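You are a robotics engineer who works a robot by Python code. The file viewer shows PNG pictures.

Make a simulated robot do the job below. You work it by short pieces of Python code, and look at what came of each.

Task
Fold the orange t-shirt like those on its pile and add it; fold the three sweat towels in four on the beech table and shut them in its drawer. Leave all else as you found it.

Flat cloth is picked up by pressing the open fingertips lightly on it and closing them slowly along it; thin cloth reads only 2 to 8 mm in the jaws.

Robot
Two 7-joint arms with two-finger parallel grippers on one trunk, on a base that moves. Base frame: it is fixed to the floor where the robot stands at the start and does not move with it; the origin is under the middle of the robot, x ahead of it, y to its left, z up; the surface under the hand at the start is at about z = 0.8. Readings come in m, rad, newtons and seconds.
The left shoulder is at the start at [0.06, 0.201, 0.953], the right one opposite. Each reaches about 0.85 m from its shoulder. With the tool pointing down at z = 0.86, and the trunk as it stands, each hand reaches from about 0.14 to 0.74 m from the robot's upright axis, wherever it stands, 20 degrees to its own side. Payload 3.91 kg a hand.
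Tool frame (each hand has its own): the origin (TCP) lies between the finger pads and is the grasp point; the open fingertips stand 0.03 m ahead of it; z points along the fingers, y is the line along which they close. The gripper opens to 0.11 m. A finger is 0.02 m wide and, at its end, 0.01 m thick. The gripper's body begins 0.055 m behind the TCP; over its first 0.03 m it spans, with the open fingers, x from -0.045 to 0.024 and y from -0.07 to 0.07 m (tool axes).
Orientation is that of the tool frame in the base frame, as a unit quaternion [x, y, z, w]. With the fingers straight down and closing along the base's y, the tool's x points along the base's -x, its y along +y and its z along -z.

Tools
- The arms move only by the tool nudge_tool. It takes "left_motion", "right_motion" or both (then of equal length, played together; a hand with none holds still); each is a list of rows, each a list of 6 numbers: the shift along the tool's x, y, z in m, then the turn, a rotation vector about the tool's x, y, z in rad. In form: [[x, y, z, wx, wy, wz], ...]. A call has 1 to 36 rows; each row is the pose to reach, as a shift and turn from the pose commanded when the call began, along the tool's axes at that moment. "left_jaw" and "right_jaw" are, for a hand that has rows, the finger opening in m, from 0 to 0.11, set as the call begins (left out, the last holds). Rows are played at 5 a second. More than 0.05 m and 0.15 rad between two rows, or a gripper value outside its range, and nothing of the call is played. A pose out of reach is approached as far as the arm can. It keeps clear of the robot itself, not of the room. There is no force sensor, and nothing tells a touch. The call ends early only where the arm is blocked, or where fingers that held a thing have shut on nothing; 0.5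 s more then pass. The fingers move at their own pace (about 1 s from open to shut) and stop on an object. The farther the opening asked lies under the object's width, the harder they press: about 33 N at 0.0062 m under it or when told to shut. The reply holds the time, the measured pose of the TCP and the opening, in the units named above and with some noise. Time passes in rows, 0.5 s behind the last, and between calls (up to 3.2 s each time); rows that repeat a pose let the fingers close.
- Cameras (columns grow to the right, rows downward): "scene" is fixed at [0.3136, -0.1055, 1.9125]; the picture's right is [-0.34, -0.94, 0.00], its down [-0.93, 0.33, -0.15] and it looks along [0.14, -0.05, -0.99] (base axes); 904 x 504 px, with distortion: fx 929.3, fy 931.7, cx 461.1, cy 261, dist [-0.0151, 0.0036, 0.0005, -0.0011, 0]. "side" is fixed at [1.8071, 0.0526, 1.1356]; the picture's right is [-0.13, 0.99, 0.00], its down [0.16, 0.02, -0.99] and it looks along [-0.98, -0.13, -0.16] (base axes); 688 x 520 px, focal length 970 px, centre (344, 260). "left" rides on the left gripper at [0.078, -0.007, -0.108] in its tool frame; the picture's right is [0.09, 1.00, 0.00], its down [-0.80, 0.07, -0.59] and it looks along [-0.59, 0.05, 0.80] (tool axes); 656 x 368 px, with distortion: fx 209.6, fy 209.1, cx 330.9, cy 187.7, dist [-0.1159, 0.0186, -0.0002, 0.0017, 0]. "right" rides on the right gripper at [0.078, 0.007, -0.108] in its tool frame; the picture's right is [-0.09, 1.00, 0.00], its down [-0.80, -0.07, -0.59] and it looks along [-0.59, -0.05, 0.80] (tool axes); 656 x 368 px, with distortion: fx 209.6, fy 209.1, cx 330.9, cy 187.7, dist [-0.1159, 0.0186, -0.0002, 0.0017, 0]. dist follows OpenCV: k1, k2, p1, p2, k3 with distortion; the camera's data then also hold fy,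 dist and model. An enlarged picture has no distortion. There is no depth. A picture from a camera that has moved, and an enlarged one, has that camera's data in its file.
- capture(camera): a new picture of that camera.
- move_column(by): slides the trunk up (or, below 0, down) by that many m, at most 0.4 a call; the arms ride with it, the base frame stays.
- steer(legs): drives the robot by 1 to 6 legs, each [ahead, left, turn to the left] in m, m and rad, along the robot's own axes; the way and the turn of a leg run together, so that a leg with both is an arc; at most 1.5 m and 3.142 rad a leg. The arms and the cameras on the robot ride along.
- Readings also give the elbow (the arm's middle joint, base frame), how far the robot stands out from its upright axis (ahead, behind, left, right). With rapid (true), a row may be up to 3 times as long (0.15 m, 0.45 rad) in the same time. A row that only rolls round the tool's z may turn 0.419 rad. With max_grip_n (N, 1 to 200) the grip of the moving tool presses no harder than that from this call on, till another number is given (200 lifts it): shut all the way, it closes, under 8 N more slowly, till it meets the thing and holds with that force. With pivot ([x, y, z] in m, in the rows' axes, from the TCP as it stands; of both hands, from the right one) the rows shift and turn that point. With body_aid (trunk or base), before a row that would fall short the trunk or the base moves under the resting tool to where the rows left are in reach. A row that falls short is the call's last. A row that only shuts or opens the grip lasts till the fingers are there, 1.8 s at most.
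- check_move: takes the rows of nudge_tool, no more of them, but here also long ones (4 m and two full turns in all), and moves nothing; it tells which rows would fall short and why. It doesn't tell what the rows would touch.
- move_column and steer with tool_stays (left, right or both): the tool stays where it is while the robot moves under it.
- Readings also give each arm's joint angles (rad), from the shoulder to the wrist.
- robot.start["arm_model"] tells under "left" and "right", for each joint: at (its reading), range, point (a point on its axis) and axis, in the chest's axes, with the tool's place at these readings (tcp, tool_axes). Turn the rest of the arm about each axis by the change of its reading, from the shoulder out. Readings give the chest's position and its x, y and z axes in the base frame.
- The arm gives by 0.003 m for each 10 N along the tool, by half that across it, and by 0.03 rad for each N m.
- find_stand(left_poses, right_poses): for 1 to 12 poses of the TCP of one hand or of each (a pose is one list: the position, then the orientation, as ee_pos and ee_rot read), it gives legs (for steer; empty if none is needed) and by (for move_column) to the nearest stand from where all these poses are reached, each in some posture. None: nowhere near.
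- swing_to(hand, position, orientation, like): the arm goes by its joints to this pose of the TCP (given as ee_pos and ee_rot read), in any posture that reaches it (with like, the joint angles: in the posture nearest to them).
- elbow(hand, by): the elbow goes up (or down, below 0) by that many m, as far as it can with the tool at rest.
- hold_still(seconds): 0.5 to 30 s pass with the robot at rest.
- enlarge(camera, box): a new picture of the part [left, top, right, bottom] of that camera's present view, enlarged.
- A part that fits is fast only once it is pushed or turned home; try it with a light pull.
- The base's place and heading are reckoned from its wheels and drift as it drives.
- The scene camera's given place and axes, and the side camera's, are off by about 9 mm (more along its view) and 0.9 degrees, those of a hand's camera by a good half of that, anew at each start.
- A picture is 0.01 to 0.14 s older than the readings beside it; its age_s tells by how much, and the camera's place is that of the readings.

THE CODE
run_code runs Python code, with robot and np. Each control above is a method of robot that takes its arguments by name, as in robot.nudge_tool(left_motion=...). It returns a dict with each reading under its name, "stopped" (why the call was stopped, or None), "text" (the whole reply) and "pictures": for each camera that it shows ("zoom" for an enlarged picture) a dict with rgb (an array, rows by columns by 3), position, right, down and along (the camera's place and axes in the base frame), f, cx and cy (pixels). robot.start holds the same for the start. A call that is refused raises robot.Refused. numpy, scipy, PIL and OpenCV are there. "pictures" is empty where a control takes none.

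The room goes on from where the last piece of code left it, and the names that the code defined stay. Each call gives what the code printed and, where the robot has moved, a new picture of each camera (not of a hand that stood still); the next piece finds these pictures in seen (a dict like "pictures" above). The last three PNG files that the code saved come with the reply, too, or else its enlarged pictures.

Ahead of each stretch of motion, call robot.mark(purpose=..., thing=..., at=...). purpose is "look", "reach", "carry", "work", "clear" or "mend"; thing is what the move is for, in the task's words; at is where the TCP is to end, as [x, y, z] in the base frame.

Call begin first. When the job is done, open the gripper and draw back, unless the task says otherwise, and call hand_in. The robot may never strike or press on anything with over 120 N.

Request:
begin()

```text
The code runs in /workdir/runs/start0.
t: 0.0
left_ee_pos: [0.5113, 0.0534, 0.9887]
left_ee_rot: [0.0, 1.0, 0.0, 0.0]
left_grip_width: 0.11
left_joint angles: [-0.482, 0.646, -0.042, 1.23, -0.293, 1.426, 0.513]
left_elbow: [0.24, 0.206, 1.239]
right_ee_pos: [0.4046, -0.3137, 1.0124]
right_ee_rot: [0.001, 1.0, 0.0, 0.0]
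right_grip_width: 0.11
right_joint angles: [0.0, 0.103, -0.044, 1.625, -0.351, 1.407, 0.014]
right_elbow: [0.095, -0.317, 1.269]
trunk travel left (down, up): [-0.397, 0.193]
robot x, y, heading: [0.0003, -0.0015, 0.003]
stands out: [0.56, 0.29, 0.3, 0.38]
chest position: [0.0017, -0.0006, 0.9529]
chest axes: [[1.0, 0.0, -0.0018], [0.0, 1.0, 0.0006], [0.0018, -0.0006, 1.0]]
at 0 s; pictures: scene, right, left, side
```

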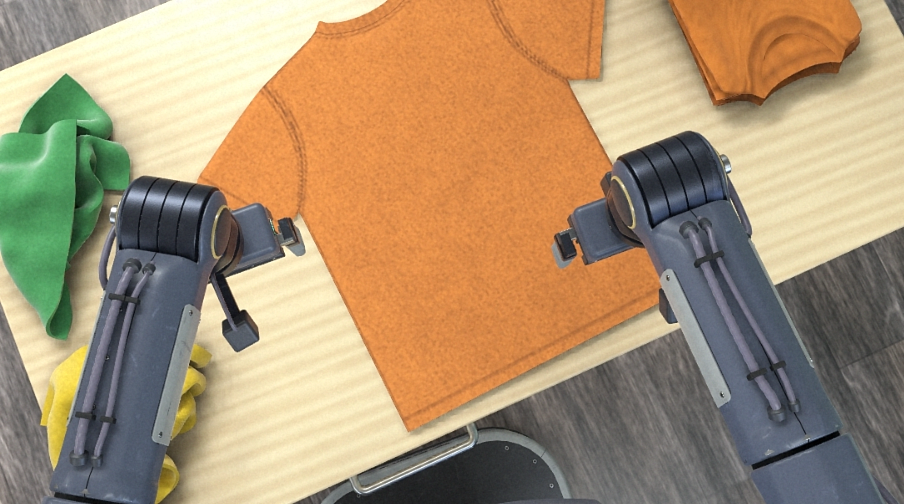

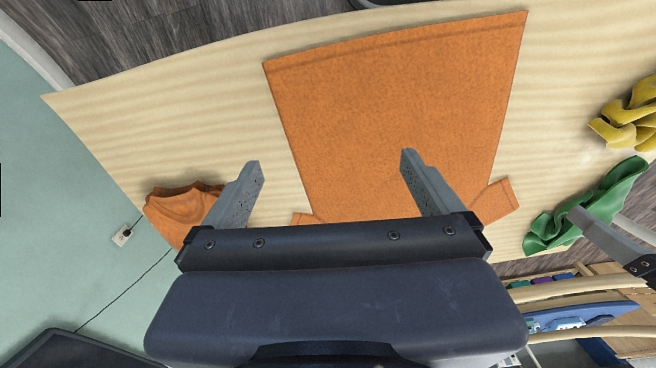

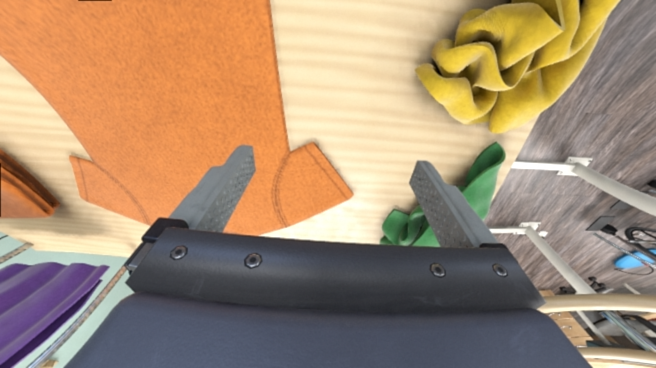

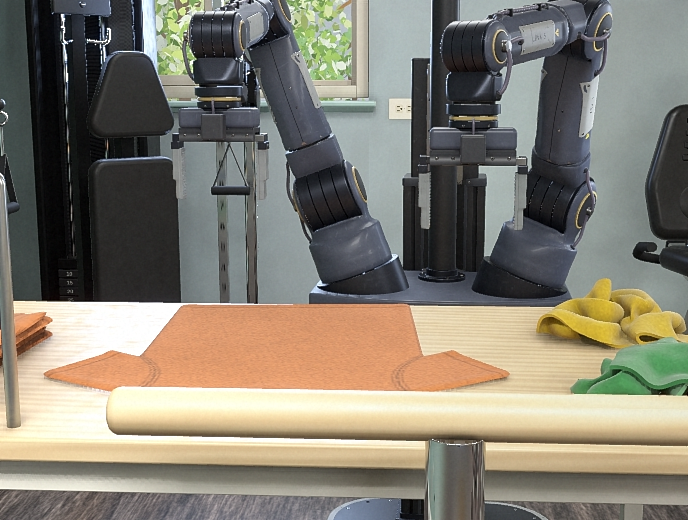

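```python
import pprint, cv2
from PIL import Image
s=robot.start
for k,v in s.items():
    if k not in('pictures','text'): pprint.pprint({k:v},width=160)
for k,p in s['pictures'].items():
    print(k,{a:(b if a!='rgb' else b.shape) for a,b in p.items()})
r=robot.enlarge(camera='scene',box=[620,0,904,160])
print(r['text'])
Image.fromarray(r['pictures']['zoom']['rgb']).save('a.png')
r=robot.enlarge(camera='scene',box=[0,40,260,504])
Image.fromarray(r['pictures']['zoom']['rgb']).save('b.png')
r=robot.enlarge(camera='side',box=[0,270,170,400])
Image.fromarray(r['pictures']['zoom']['rgb']).save('c.png')
```

```text
{'stopped': None}
{'t': 0.0}
{'left_ee_pos': [0.5113, 0.0534, 0.9887]}
{'left_ee_rot': [0.0, 1.0, 0.0, 0.0]}
{'left_grip_width': 0.11}
{'left_joint angles': [-0.482, 0.646, -0.042, 1.23, -0.293, 1.426, 0.513]}
{'left_elbow': [0.24, 0.206, 1.239]}
{'right_ee_pos': [0.4046, -0.3137, 1.0124]}
{'right_ee_rot': [0.001, 1.0, 0.0, 0.0]}
{'right_grip_width': 0.11}
{'right_joint angles': [0.0, 0.103, -0.044, 1.625, -0.351, 1.407, 0.014]}
{'right_elbow': [0.095, -0.317, 1.269]}
{'trunk travel left (down, up)': [-0.397, 0.193]}
{'robot x, y, heading': [0.0003, -0.0015, 0.003]}
{'stands out': [0.56, 0.29, 0.3, 0.38]}
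{'chest position': [0.0017, -0.0006, 0.9529]}
{'chest axes': [[1.0, 0.0, -0.0018], [0.0, 1.0, 0.0006], [0.0018, -0.0006, 1.0]]}
{'arm_model': {'left': {'at': [-0.48206, 0.64507, -0.04189, 1.23081, -0.29234, 1.42681, 0.51243],
                        'axis': [[-0.0017, 0.3435, 0.9392],
                                 [0.4642, 0.8321, -0.3035],
                                 [-0.5312, -0.0127, -0.8472],
                                 [0.4341, 0.8546, -0.285],
                                 [-0.8631, 0.4852, 0.1404],
                                 [0.4901, 0.8716, 0.0005],
                                 [-0.003, 0.0012, 1.0]],
                        'point': [[0.0586, 0.1467, -0.151],
                                  [0.0583, 0.202, 0.0002],
                                  [0.1122, 0.2033, 0.0861],
                                  [0.2379, 0.2063, 0.2865],
                                  [0.324, 0.1578, 0.2725],
                                  [0.5071, 0.0549, 0.2427],
                                  [0.5074, 0.0548, 0.1727]],
                        'range': [[-2.25147, 2.25147],
                                  [-1.46608, 2.05949],
                                  [-2.56563, 2.56563],
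                                  [0.03491, 2.6529],
                                  [-2.86234, 2.86234],
                                  [-2.00713, 2.00713],
                                  [-3.00197, 3.00197]],
                        'slides': [False, False, False, False, False, False, False],
                        'tcp': [0.5078, 0.0547, 0.0377],
                        'tool_axes': [[-1.0, -0.0002, -0.003], [-0.0002, 1.0, -0.0012], [0.003, -0.0012, -1.0]]},
               'right': {'at': [0.00017, 0.1028, -0.04381, 1.62473, -0.35099, 1.40726, 0.01379],
                         'axis': [[0.0017, 0.3423, -0.9396],
                                  [-0.0005, 0.9396, 0.3423],
                                  [0.101, -0.3405, 0.9348],
                                  [0.043, 0.9402, 0.3378],
                                  [0.9871, 0.0123, -0.1597],
                                  [-0.0127, 0.9999, -0.0017],
                                  [0.0031, -0.0016, -1.0]],
                         'point': [[0.0586, -0.1457, -0.1508],
                                   [0.0583, -0.2008, 0.0005],
                                   [0.0686, -0.2353, 0.0952],
                                   [0.0924, -0.3159, 0.3164],
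                                   [0.191, -0.3147, 0.3005],
                                   [0.4004, -0.3121, 0.2666],
                                   [0.4006, -0.3122, 0.1966]],
                         'range': [[-2.25147, 2.25147],
                                   [-1.46608, 2.05949],
                                   [-2.56563, 2.56563],
                                   [0.03491, 2.6529],
                                   [-2.86234, 2.86234],
                                   [-2.00713, 2.00713],
                                   [-3.00197, 3.00197]],
                         'slides': [False, False, False, False, False, False, False],
                         'tcp': [0.4011, -0.3124, 0.0616],
                         'tool_axes': [[-1.0, 0.0011, -0.0031], [0.0012, 1.0, -0.0016], [0.0031, -0.0016, -1.0]]}}}
scene {'position': array([ 0.3136, -0.1055,  1.9125]), 'right': array([-0.3359, -0.9419,  0.    ]), 'down': array([-0.9307,  0.3319, -0.1538]), 'along': array([ 0.1448, -0.0516, -0.9881]), 'f': 929.3, 'cx': 461.1, 'cy': 261.0, 'fy': 931.7, 'dist': array([-0.0151,  0.0036,  0.0005, -0.0011,  0.    ]), 'model': 'radial', 'age_s': 0.062, 'rgb': (504, 904, 3)}
right {'position': array([ 0.3275, -0.3068,  1.1198]), 'right': array([0.0894, 0.996 , 0.0014]), 'down': array([ 0.8009, -0.0728,  0.5945]), 'along': array([ 0.5922, -0.052 , -0.8042]), 'f': 209.6, 'cx': 330.9, 'cy': 187.7, 'fy': 209.1, 'dist': array([-0.1159,  0.0186, -0.0002,  0.0017,  0.    ]), 'model': 'radial', 'age_s': 0.028, 'rgb': (368, 656, 3)}
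left {'position': array([0.4344, 0.0459, 1.0976]), 'right': array([-0.0879,  0.9961,  0.0017]), 'down': array([0.801 , 0.0696, 0.5947]), 'along': array([ 0.5923,  0.0537, -0.804 ]), 'f': 209.6, 'cx': 330.9, 'cy': 187.7, 'fy': 209.1, 'dist': array([-0.1159,  0.0186, -0.0002,  0.0017,  0.    ]), 'model': 'radial', 'age_s': 0.044, 'rgb': (368, 656, 3)}
side {'position': array([1.8071, 0.0526, 1.1356]), 'right': array([-0.1273,  0.9919,  0.    ]), 'down': array([ 0.1594,  0.0205, -0.987 ]), 'along': array([-0.979 , -0.1257, -0.1608]), 'f': 970.3, 'cx': 344.0, 'cy': 260.0, 'age_s': 0.063, 'rgb': (520, 688, 3)}
3.15 times; it has an f, cx and cy of its own
at 0 s; pictures: a.png, b.png, c.png
```

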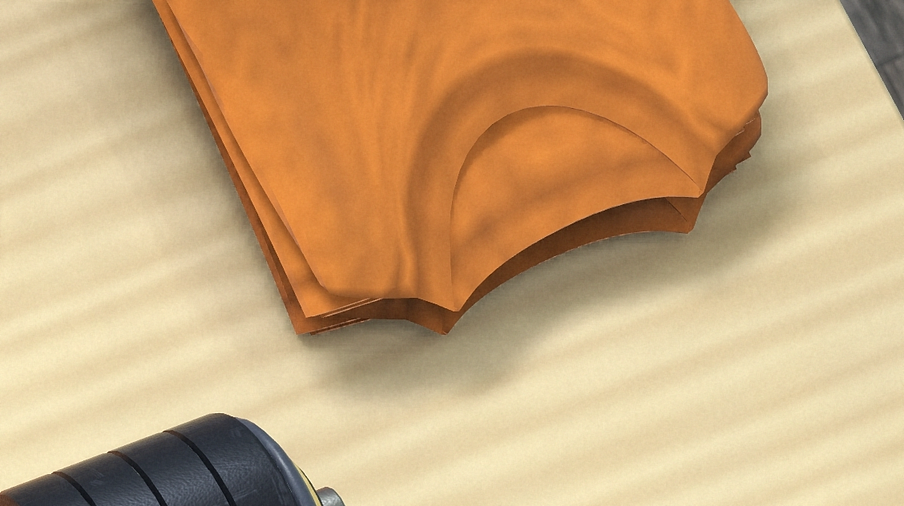

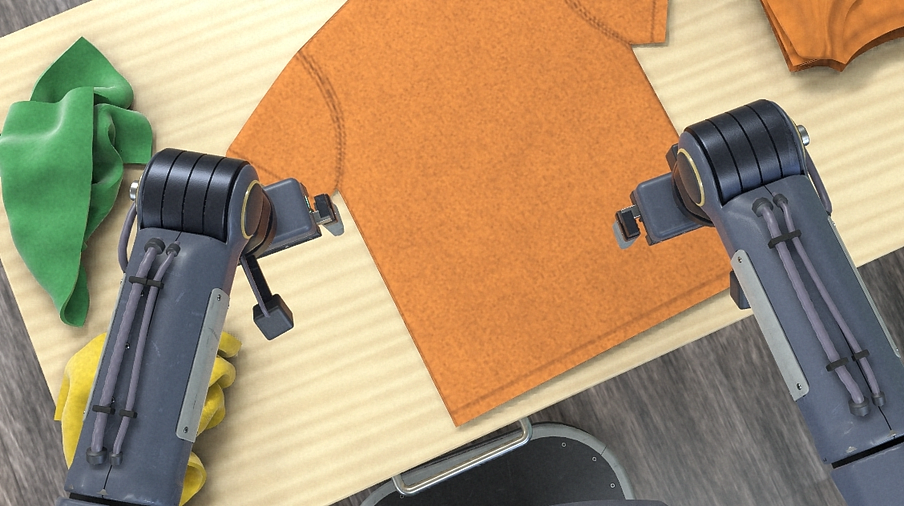

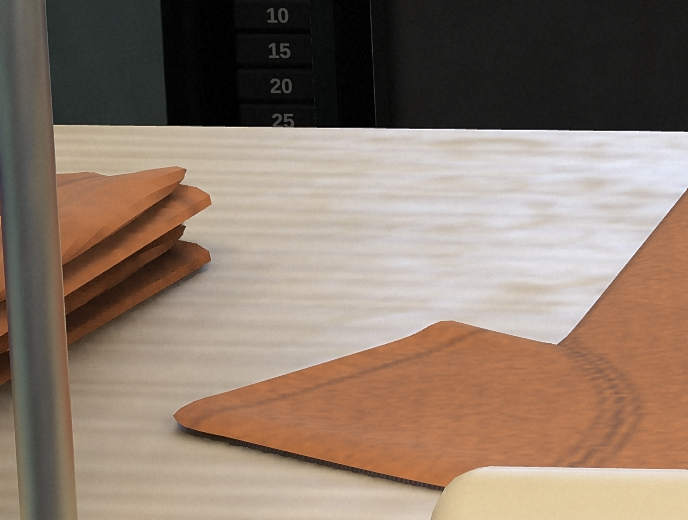

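```python
from scipy.spatial.transform import Rotation as R
def K(p): return np.array([[p['f'],0,p['cx']],[0,p.get('fy',p['f']),p['cy']],[0,0,1.]])
def D(p): return np.array(p.get('dist',np.zeros(5)),float)
def axes(p): return np.array([p['right'],p['down'],p['along']],float)
def ray(p,uv):
    uv=np.array(uv,float).reshape(-1,1,2)
    n=cv2.undistortPointsIter(uv,K(p),D(p),None,None,(3,100,1e-9)).reshape(-1,2)
    return np.c_[n,np.ones(len(n))]@axes(p)
def hit(p,uv,z=0.8):
    d=ray(p,uv); o=np.array(p['position'])
    return o+d*((z-o[2])/d[:,2])[:,None]
def proj(p,P):
    c=(np.array(P,float).reshape(-1,3)-p['position'])@axes(p).T
    x=c[:,0]/c[:,2];y=c[:,1]/c[:,2];k1,k2,p1,p2,k3=D(p);r2=x*x+y*y
    f=1+k1*r2+k2*r2*r2+k3*r2**3
    u=(x*f+2*p1*x*y+p2*(r2+2*x*x))*p['f']+p['cx'];v=(y*f+p1*(r2+2*y*y)+2*p2*x*y)*p.get('fy',p['f'])+p['cy']
    bad=(c[:,2]<=0)|(r2>6)
    u[bad]=-1e4;v[bad]=-1e4
    return np.c_[u,v]
def tri(obs):
    A=np.zeros((3,3));b=np.zeros(3)
    for p,uv in obs:
        d=ray(p,uv)[0];d/=np.linalg.norm(d);M=np.eye(3)-np.outer(d,d);A+=M;b+=M@p['position']
    X=np.linalg.solve(A,b)
    return X,[np.round(proj(p,X)[0]-uv,1) for p,uv in obs]
def ortho(p,xr=(0.1,0.85),yr=(-0.85,0.5),z=0.8,s=800,grid=0.05,name=None):
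    H=int((xr[1]-xr[0])*s);W=int((yr[1]-yr[0])*s)
    X,Y=np.meshgrid(xr[1]-np.arange(H)/s,yr[1]-np.arange(W)/s,indexing='ij')
    uv=proj(p,np.c_[X.ravel(),Y.ravel(),np.full(X.size,z)]).astype(np.float32).reshape(H,W,2)
    im=cv2.remap(np.ascontiguousarray(p['rgb']),uv[...,0],uv[...,1],cv2.INTER_CUBIC)
    if grid:
        ov=im.copy()
        for x in np.arange(np.ceil(xr[0]/grid-1e-6)*grid,xr[1],grid):
            v=int(round((xr[1]-x)*s));cv2.line(ov,(0,v),(W,v),(0,0,255),1)
        for y in np.arange(np.ceil(yr[0]/grid-1e-6)*grid,yr[1],grid):
            u=int(round((yr[1]-y)*s));cv2.line(ov,(u,0),(u,H),(0,0,255),1)
        im=cv2.addWeighted(im,0.75,ov,0.25,0)
        for x in np.arange(np.ceil(xr[0]/grid-1e-6)*grid,xr[1],grid):
            v=int(round((xr[1]-x)*s));cv2.putText(im,'%.2f'%x,(2,v+4),0,0.4,(0,0,255),1,cv2.LINE_AA)
        for y in np.arange(np.ceil(yr[0]/grid-1e-6)*grid,yr[1],grid):
            u=int(round((yr[1]-y)*s));cv2.putText(im,'%.2f'%y,(u-16,12),0,0.35,(0,0,255),1,cv2.LINE_AA)
    if name: Image.fromarray(im).save(name)
    return im
def zoom(cam,box,name=None):
    p=robot.enlarge(camera=cam,box=box)['pictures']['zoom']
    if name: Image.fromarray(p['rgb']).save(name)
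    return p
np.set_printoptions(precision=4,suppress=True,linewidth=160)
P0=robot.start['pictures']
ortho(P0['scene'],name='a.png')
zoom('left',[0,130,300,368],'b.png')
zoom('right',[440,200,656,368],'c.png')
```

```text
at 0 s; pictures: a.png, b.png, c.png
```

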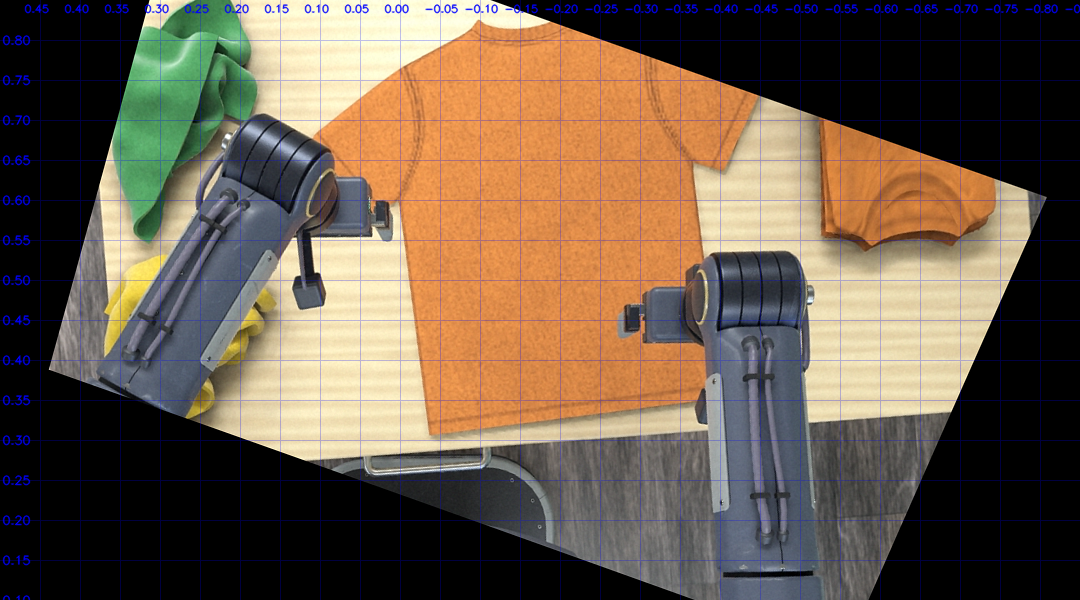

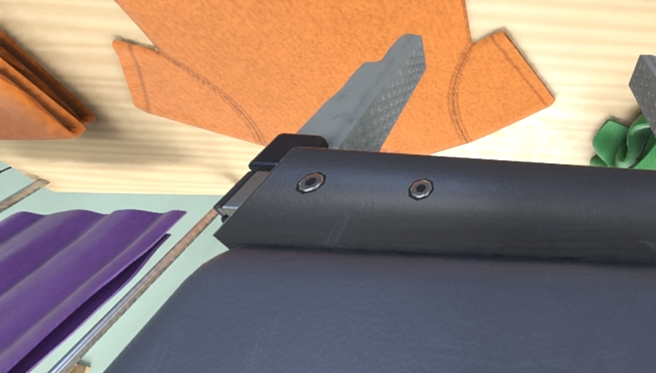

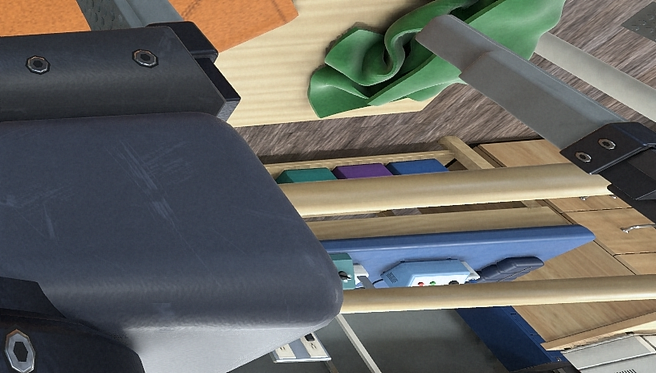

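```python
def up(p,name,k=2):
    im=np.rot90(p['rgb'],2); Image.fromarray(cv2.resize(np.ascontiguousarray(im),None,fx=k,fy=k,interpolation=cv2.INTER_CUBIC)).save(name)
up(P0['left'],'a.png');up(P0['right'],'b.png')
zoom('scene',[290,390,590,504],'c.png')
```

```text
at 0 s; pictures: a.png, b.png, c.png
```

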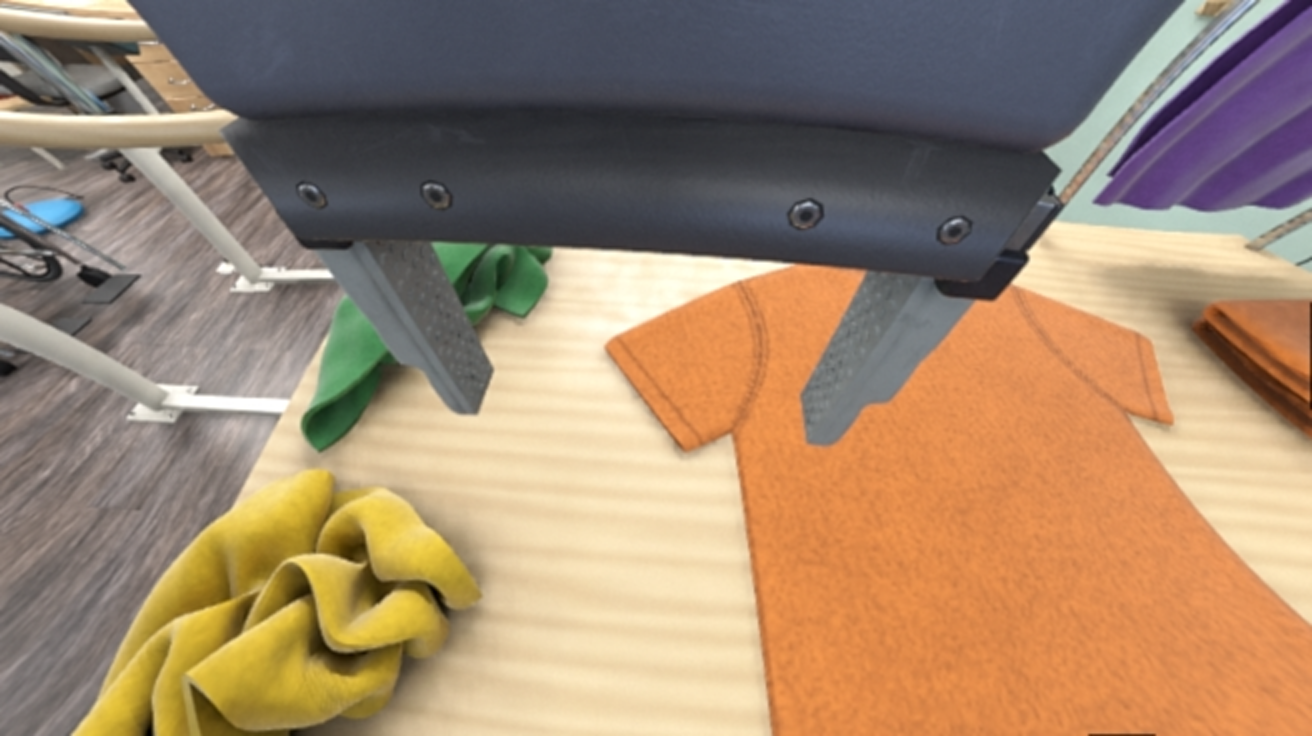

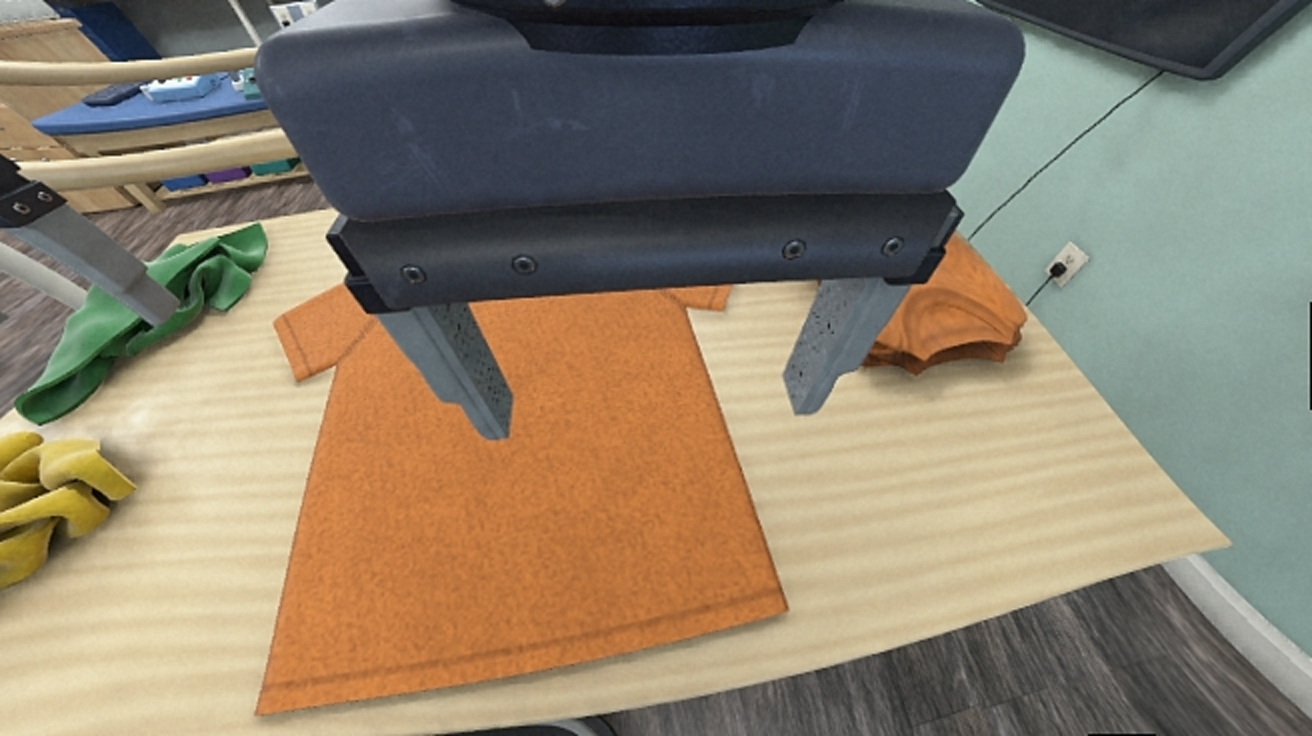

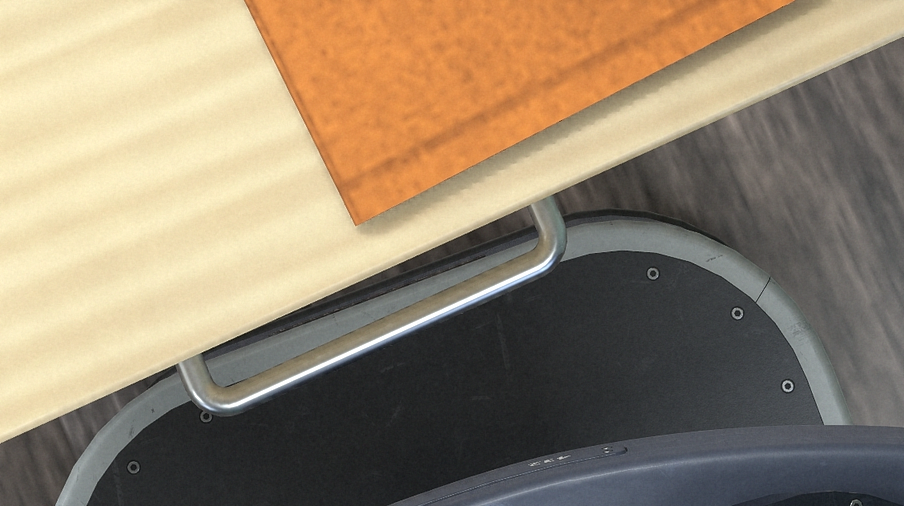

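```python
ortho(P0['left'],xr=(0.1,1.2),yr=(-0.95,0.55),s=700,name='a.png')
ortho(P0['right'],xr=(0.1,1.2),yr=(-0.95,0.55),s=700,name='b.png')
ortho(P0['side'],xr=(0.1,1.2),yr=(-0.95,0.55),s=700,name='c.png')
```

```text
at 0 s; pictures: a.png, b.png, c.png
```

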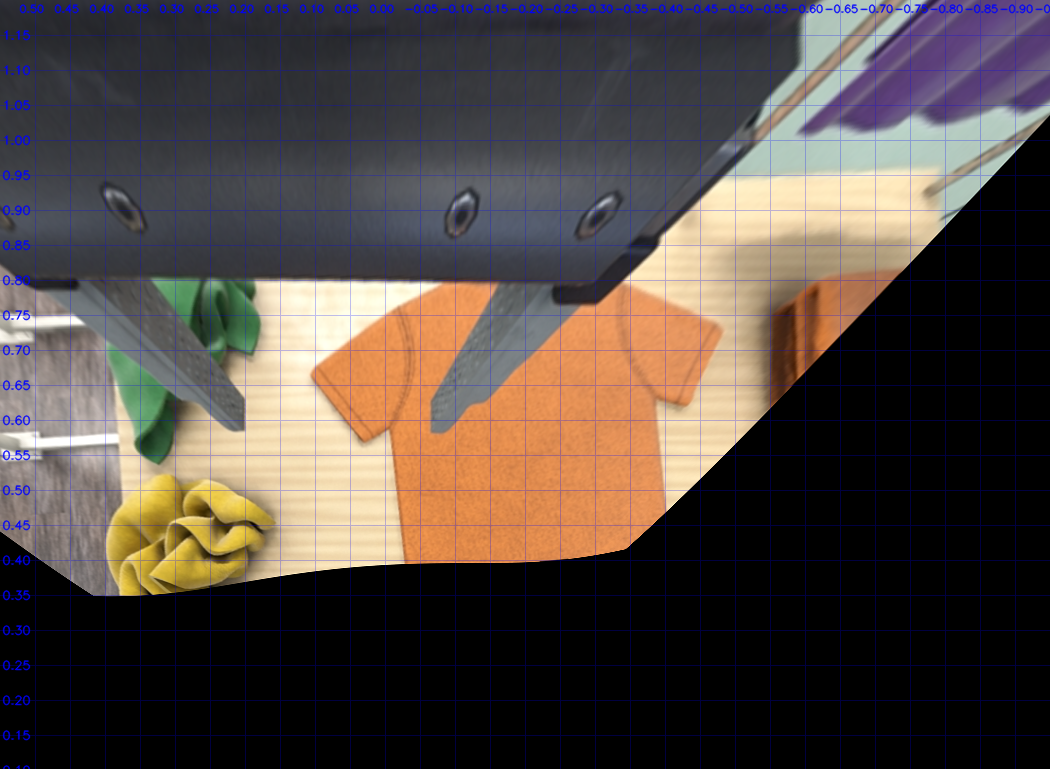

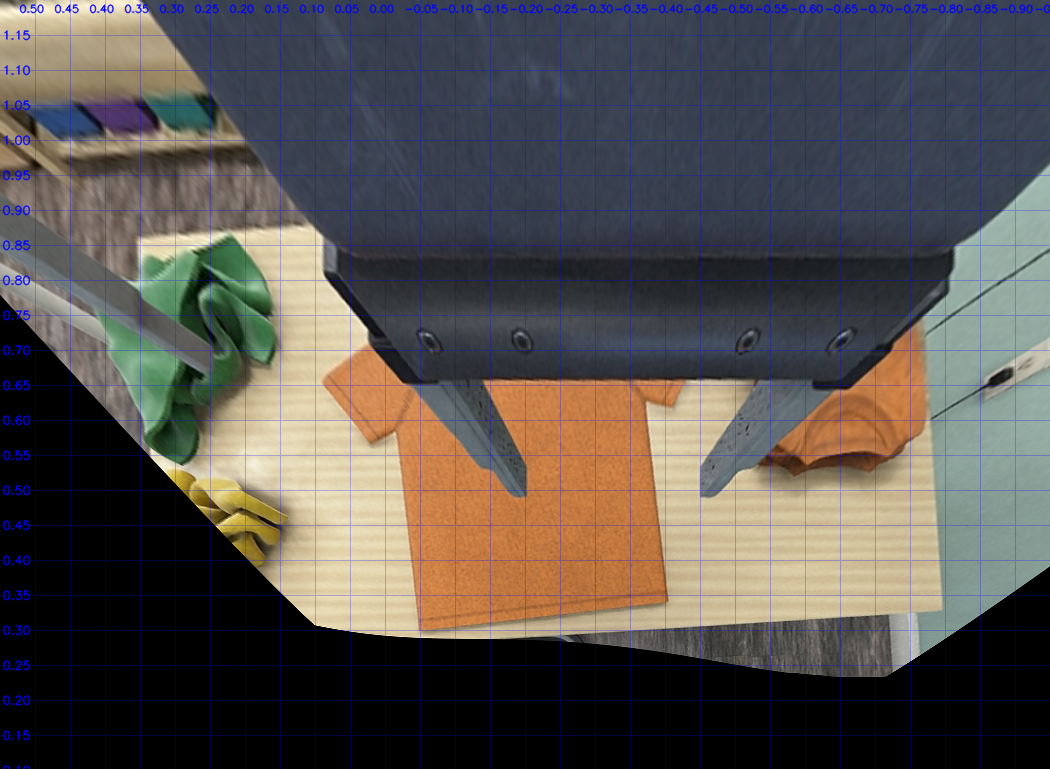

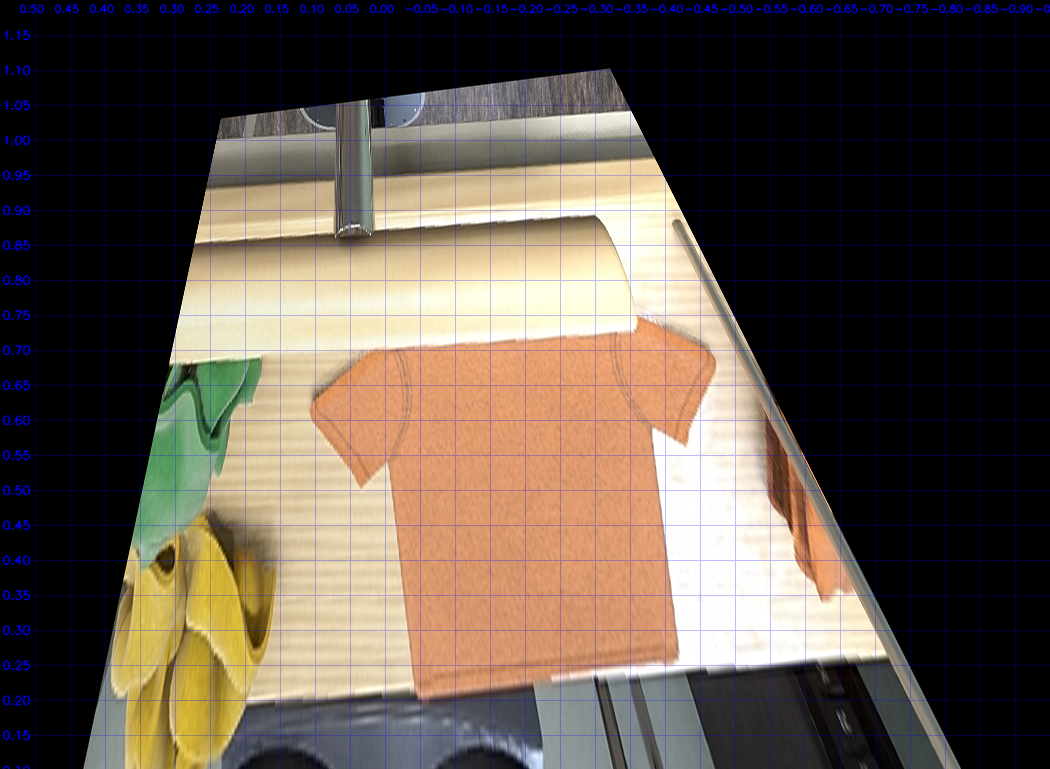

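```python
def mark_pts(p,P,name,col=(255,0,0)):
    im=np.ascontiguousarray(p['rgb']).copy()
    for i,(u,v) in enumerate(proj(p,P)):
        if abs(u)<5000:
            cv2.drawMarker(im,(int(round(u)),int(round(v))),col,cv2.MARKER_CROSS,10,1);cv2.putText(im,str(i),(int(u)+5,int(v)-5),0,0.4,col,1)
    Image.fromarray(im).save(name)
def pose(r,h): return np.array(r[h+'_ee_pos']),R.from_quat(r[h+'_ee_rot'])
def tips(r,h):
    p,Q=pose(r,h);w=r[h+'_grip_width']/2
    return np.array([p+Q.apply([sx*0.01,sy*w,0.03]) for sy in(-1,1) for sx in(-1,1)])
T=np.r_[tips(s,'left'),tips(s,'right')]
Z={}
Z['s1']=zoom('side',[405,140,545,245]);mark_pts(Z['s1'],T,'a.png')
Z['s2']=zoom('side',[155,110,295,215]);mark_pts(Z['s2'],T,'b.png')
Z['c1']=zoom('scene',[240,195,390,279]);Z['c2']=zoom('scene',[500,205,650,289])
mark_pts(Z['c1'],T,'c1.png');mark_pts(Z['c2'],T,'c2.png')
Image.fromarray(np.vstack([np.array(Image.open('c1.png')),np.array(Image.open('c2.png'))])).save('c.png')
import os;os.remove('c1.png');os.remove('c2.png')
print(T)
```

```text
[[ 0.5213 -0.0016  0.9587]
 [ 0.5013 -0.0016  0.9587]
 [ 0.5213  0.1084  0.9587]
 [ 0.5013  0.1084  0.9587]
 [ 0.4145 -0.3687  0.9824]
 [ 0.3945 -0.3687  0.9824]
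 [ 0.4147 -0.2587  0.9824]
 [ 0.3947 -0.2587  0.9824]]
at 0 s; pictures: a.png, b.png, c.png
```

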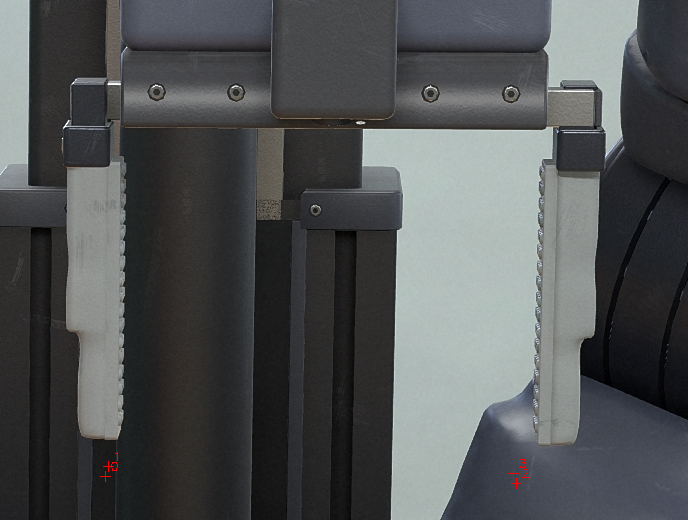

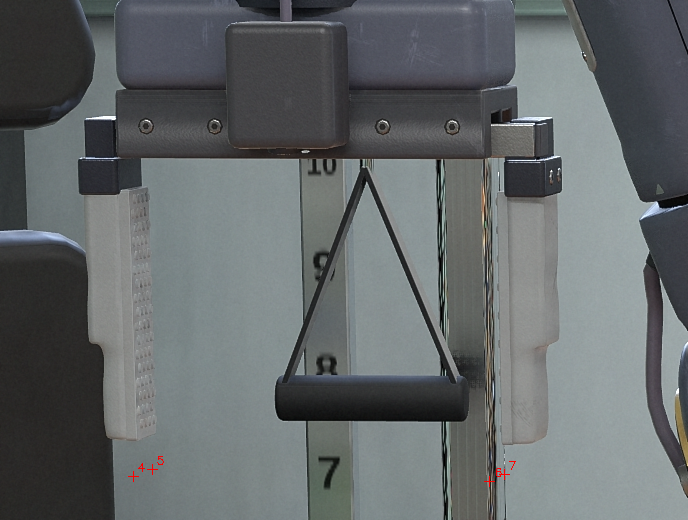

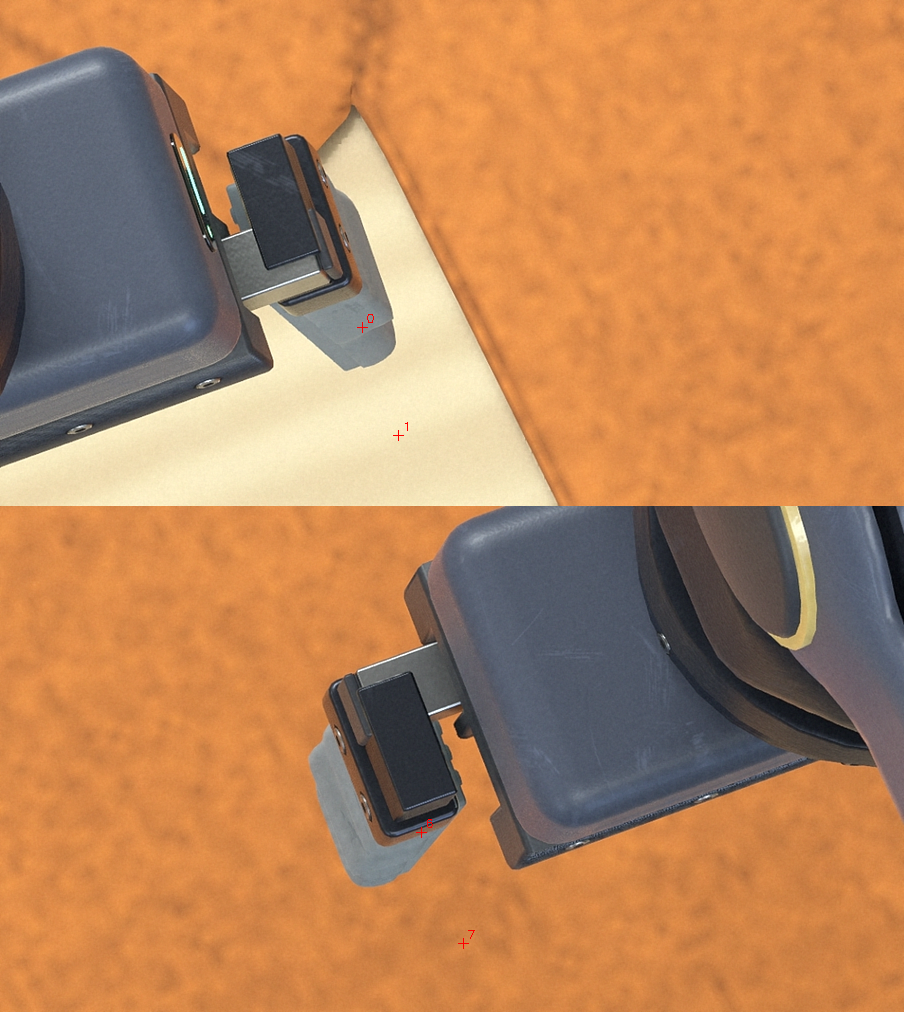

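```python
LM={'hemL':(0.303,-0.045),'hemR':(0.342,-0.40),'pitL':(0.592,-0.005),'pitR':(0.64,-0.372),'slL':(0.57,0.028),'stL':(0.667,0.10),'slR':(0.628,-0.415),'stR':(0.73,-0.47)}
def crop(p,c,half,out=200):
    # returns upsampled crop and a camera dict for it (keeps distortion)
    k=out/(2*half)
    M=np.array([[k,0,out/2-k*c[0]],[0,k,out/2-k*c[1]]])
    q=dict(p);q['rgb']=cv2.warpAffine(np.ascontiguousarray(p['rgb']),M,(out,out),flags=cv2.INTER_CUBIC)
    q['f']=p['f']*k;q['fy']=p.get('fy',p['f'])*k;q['cx']=p['cx']*k+M[0,2];q['cy']=p['cy']*k+M[1,2]
    return q
Z['sc_all']=P0['scene']
Z['r1']=zoom('right',[240,0,560,180],'a.png')
Z['r2']=zoom('right',[270,130,540,282],'b.png')
Z['l1']=zoom('left',[220,110,440,234],'c.png')
```

```text
at 0 s; pictures: a.png, b.png, c.png
```

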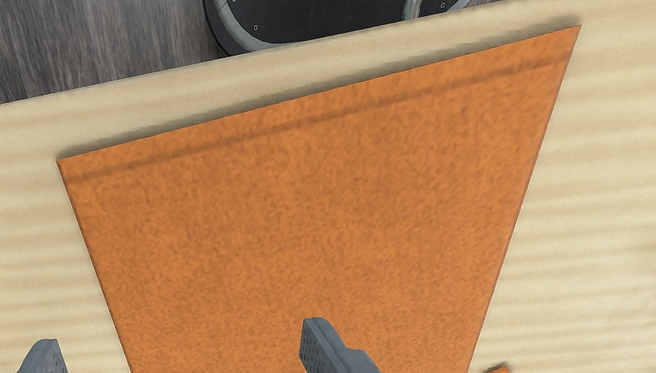

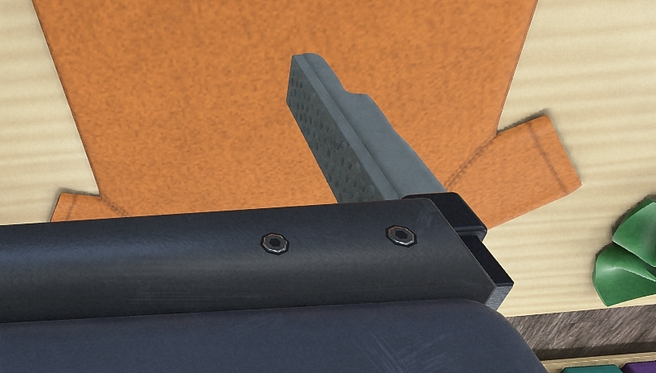

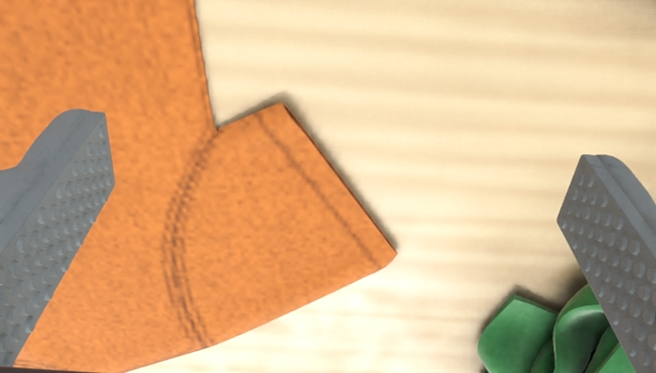

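```python
Z['l2']=zoom('left',[20,110,240,234],'a.png')
Z['s3']=zoom('side',[30,230,280,419],'b.png')
Z['s4']=zoom('side',[330,250,540,409],'c.png')
```

```text
at 0 s; pictures: a.png, b.png, c.png
```

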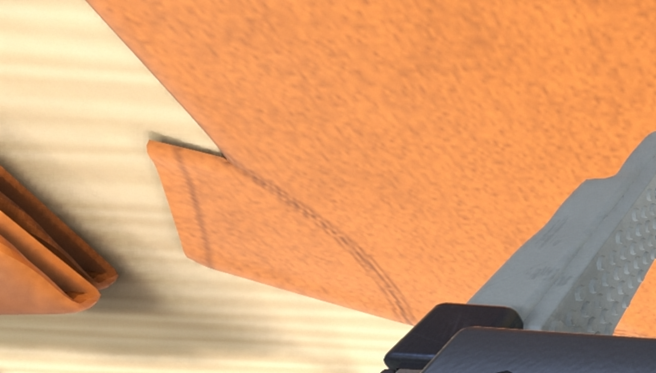

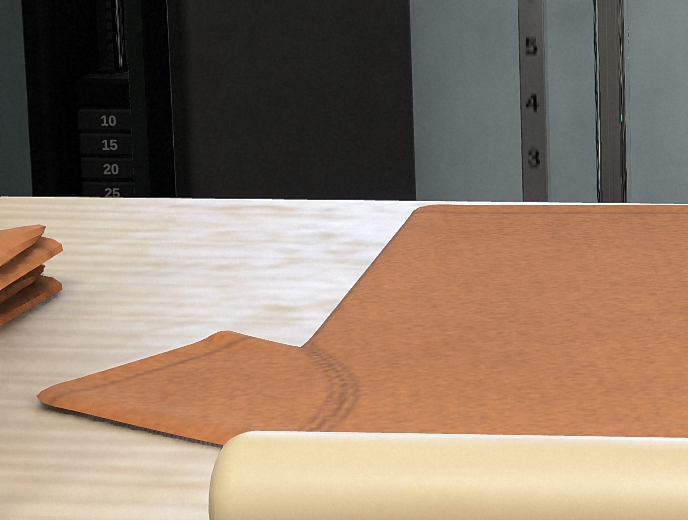

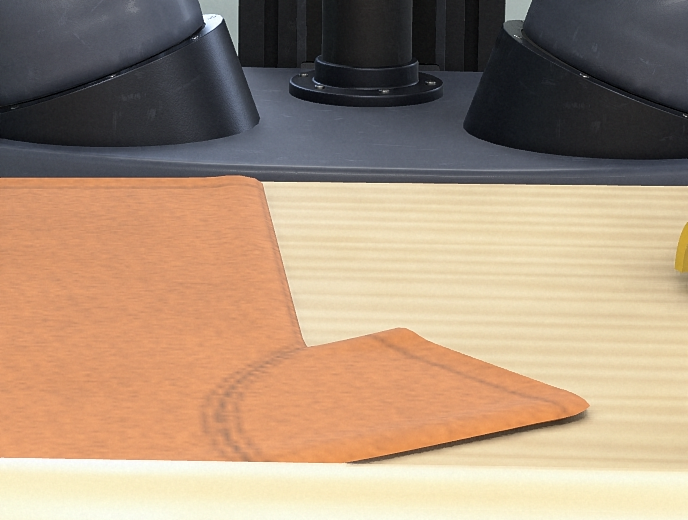

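```python
from scipy.optimize import least_squares
CAL={c:np.zeros(6) for c in('scene','side','left','right')}
def cal(p,cam,c=None):
    c=CAL[cam] if c is None else c
    # correction is stated in the camera's own axes (of the un-enlarged view)
    q=dict(p);A=p.get('_A')
    if A is None: A=axes(p)
    Rw=R.from_rotvec(A.T@c[3:])
    q['position']=np.array(p['position'])+A.T@c[:3]
    for k in('right','down','along'): q[k]=Rw.apply(np.array(p[k]))
    return q
for k in ('r1','l1','s1','c1'): print(k,{a:b for a,b in Z[k].items() if a!='rgb'})
camof={'r':'right','l':'left','s':'side','c':'scene'}
Z['c0']=P0['scene']
OBS=[('r1','hemR',(57,160)),('r1','hemL',(580,26)),('r2','pitR',(100,196)),('r2','slR',(60,192)),('r2','pitL',(497,132)),('r2','slL',(547,115)),('r2','stL',(582,185)),
('l1','pitL',(217,130)),('l1','slL',(284,102)),('l1','stL',(397,254)),('l2','pitR',(225,157)),('l2','slR',(148,142)),('l2','stR',(186,257)),
('s3','hemR',(414,210)),('s3','pitR',(302,347)),('s3','slR',(224,332)),('s3','stR',(38,397)),('s4','hemL',(262,181)),('s4','pitL',(306,347)),('s4','slL',(403,329)),('s4','stL',(589,406)),
('c0','hemL',(408,431)),('c0','pitR',(570,80)),('c0','slR',(601,79)),('c1','pitL',(355,105))]
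pl,Ql=pose(s,'left');pr,Qr=pose(s,'right')
FIX=[('s1',T[0],(119,439)),('s1',T[2],(538,444)),('s2',T[4],(135,440)),('s2',T[6],(502,444)),('c1',T[1],(346,370)),('c2',T[7]+[0,0.009,0],(362,380)),
('r2',pr+Qr.apply([0,0.055,0.03]),(290.5,80)),('l1',pl+Ql.apply([0,-0.055,0.03]),(110,148.5)),('l1',pl+Ql.apply([0,0.055,0.03]),(570,188)),('r1',pr+Qr.apply([0.009,-0.055,0.03]),(57,340))]
names=list(LM);cams=list(CAL)
def res(x,show=False):
    C={c:x[6*i:6*i+6] for i,c in enumerate(cams)};L=x[24:24+24].reshape(-1,3);zt=x[48];out=[]
    for c in cams:
        k=1 if c in('scene','side') else 0.55
        out+=list(C[c][:3]/(0.006*k))+list(C[c][3:]/(0.009*k))
    for im,n,uv in OBS:
        p=cal(Z[im],camof[im[0]],C[camof[im[0]]]);X=L[names.index(n)];e=proj(p,X)[0]-uv
        d=(X-p['position'])@p['along'];e=e*d/p['f'];out+=list(e/0.0015)
        if show: print(im,n,e*1000)
    for im,X,uv in FIX:
        p=cal(Z[im],camof[im[0]],C[camof[im[0]]]);e=proj(p,X)[0]-uv
        d=(X-p['position'])@p['along'];e=e*d/p['f'];out+=list(e/0.001)
        if show: print(im,e*1000)
    out+=list((L[:,2]-zt)/0.002)
    return np.array(out)
x0=np.r_[np.zeros(24),np.array([[*LM[n],0.805] for n in names]).ravel(),0.805]
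sol=least_squares(res,x0);res(sol.x,True)
for i,c in enumerate(cams): CAL[c]=sol.x[6*i:6*i+6];print(c,CAL[c])
LM3=dict(zip(names,sol.x[24:48].reshape(-1,3)));pprint.pprint(LM3);print(sol.x[48],np.sqrt(np.diag(np.linalg.inv(sol.jac.T@sol.jac)))[48])
```

```text
r1 {'position': array([ 0.3275, -0.3068,  1.1198]), 'right': array([0.0894, 0.996 , 0.0014]), 'down': array([ 0.8009, -0.0728,  0.5945]), 'along': array([ 0.5922, -0.052 , -0.8042]), 'f': 355.3, 'cx': 181.5, 'cy': 386.2, 'age_s': 0.028}
l1 {'position': array([0.4344, 0.0459, 1.0976]), 'right': array([-0.0879,  0.9961,  0.0017]), 'down': array([0.801 , 0.0696, 0.5947]), 'along': array([ 0.5923,  0.0537, -0.804 ]), 'f': 594.4, 'cx': 332.0, 'cy': 234.1, 'age_s': 0.044}
s1 {'position': array([1.8071, 0.0526, 1.1356]), 'right': array([-0.1273,  0.9919,  0.    ]), 'down': array([ 0.1594,  0.0205, -0.987 ]), 'along': array([-0.979 , -0.1257, -0.1608]), 'f': 4768.5, 'cx': -299.8, 'cy': 591.7, 'age_s': 0.063}
c1 {'position': array([ 0.3136, -0.1055,  1.9125]), 'right': array([-0.3359, -0.9419,  0.    ]), 'down': array([-0.9307,  0.3319, -0.1538]), 'along': array([ 0.1448, -0.0516, -0.9881]), 'f': 5596.9, 'cx': 1332.0, 'cy': 397.6, 'age_s': 0.062}
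r1 hemR [-0.4541  0.2201]
r1 hemL [ 0.8386 -0.4554]
r2 pitR [-0.3794  0.171 ]
r2 slR [-0.9542  0.598 ]
r2 pitL [0.2184 0.9994]
r2 slL [ 1.2389 -0.5541]
r2 stL [-0.3912  0.3996]
l1 pitL [-0.3869 -0.7554]
l1 slL [0.1343 0.6642]
l1 stL [-0.1172 -0.5802]
l2 pitR [-0.2248  1.1211]
l2 slR [-0.3507 -0.4687]
l2 stR [ 0.5919 -0.4788]
s3 hemR [0.4804 0.0743]
s3 pitR [-1.0737 -0.296 ]
s3 slR [2.0245 1.4566]
s3 stR [-0.5902 -1.1793]
s4 hemL [-0.759   1.0729]
s4 pitL [ 1.14   -0.1279]
s4 slL [-1.5555  1.4633]
s4 stL [ 0.5941 -0.2763]
c0 hemL [-0.0981 -0.8494]
c0 pitR [-1.0908  1.749 ]
c0 slR [ 0.2826 -1.0104]
c1 pitL [ 0.7671 -0.3249]
s1 [ 0.514  -0.5485]
s1 [-0.8913 -0.265 ]
s2 [ 1.3147 -0.1142]
s2 [-1.1148 -0.091 ]
c1 [-0.3422 -0.016 ]
c2 [0.5007 0.3221]
r2 [-0.815 -0.5  ]
l1 [1.3663 0.4849]
l1 [-1.4388 -0.6266]
r1 [ 0.7084 -0.2343]
scene [ 0.0035  0.0041  0.0037 -0.0083  0.0052  0.0046]
side [-0.0022 -0.0016  0.0081 -0.009  -0.0011  0.0029]
left [-0.0025 -0.004   0.0126  0.0031 -0.0002 -0.0019]
right [-0.0006 -0.0013 -0.0083 -0.0005  0.0054  0.0033]
{'hemL': array([ 0.2938, -0.0411,  0.8026]),
 'hemR': array([ 0.3359, -0.4022,  0.8022]),
 'pitL': array([ 0.5836, -0.004 ,  0.8013]),
 'pitR': array([ 0.6263, -0.3706,  0.8013]),
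 'slL': array([0.5654, 0.031 , 0.8033]),
 'slR': array([ 0.6163, -0.4093,  0.8029]),
 'stL': array([0.6564, 0.1027, 0.8025]),
 'stR': array([ 0.7187, -0.4588,  0.8019])}
0.8022489717353176 0.0010680687983251988
at 0 s; pictures: none, as the robot has not moved
```

```python
def C(p,cam): return cal(p,cam)
Z['c3']=zoom('scene',[640,0,904,148],'a.png')
Z['l3']=zoom('left',[0,130,140,368],'b.png')
Z['r3']=zoom('right',[110,160,270,270],'c.png')
```

```text
at 0 s; pictures: a.png, b.png, c.png
```

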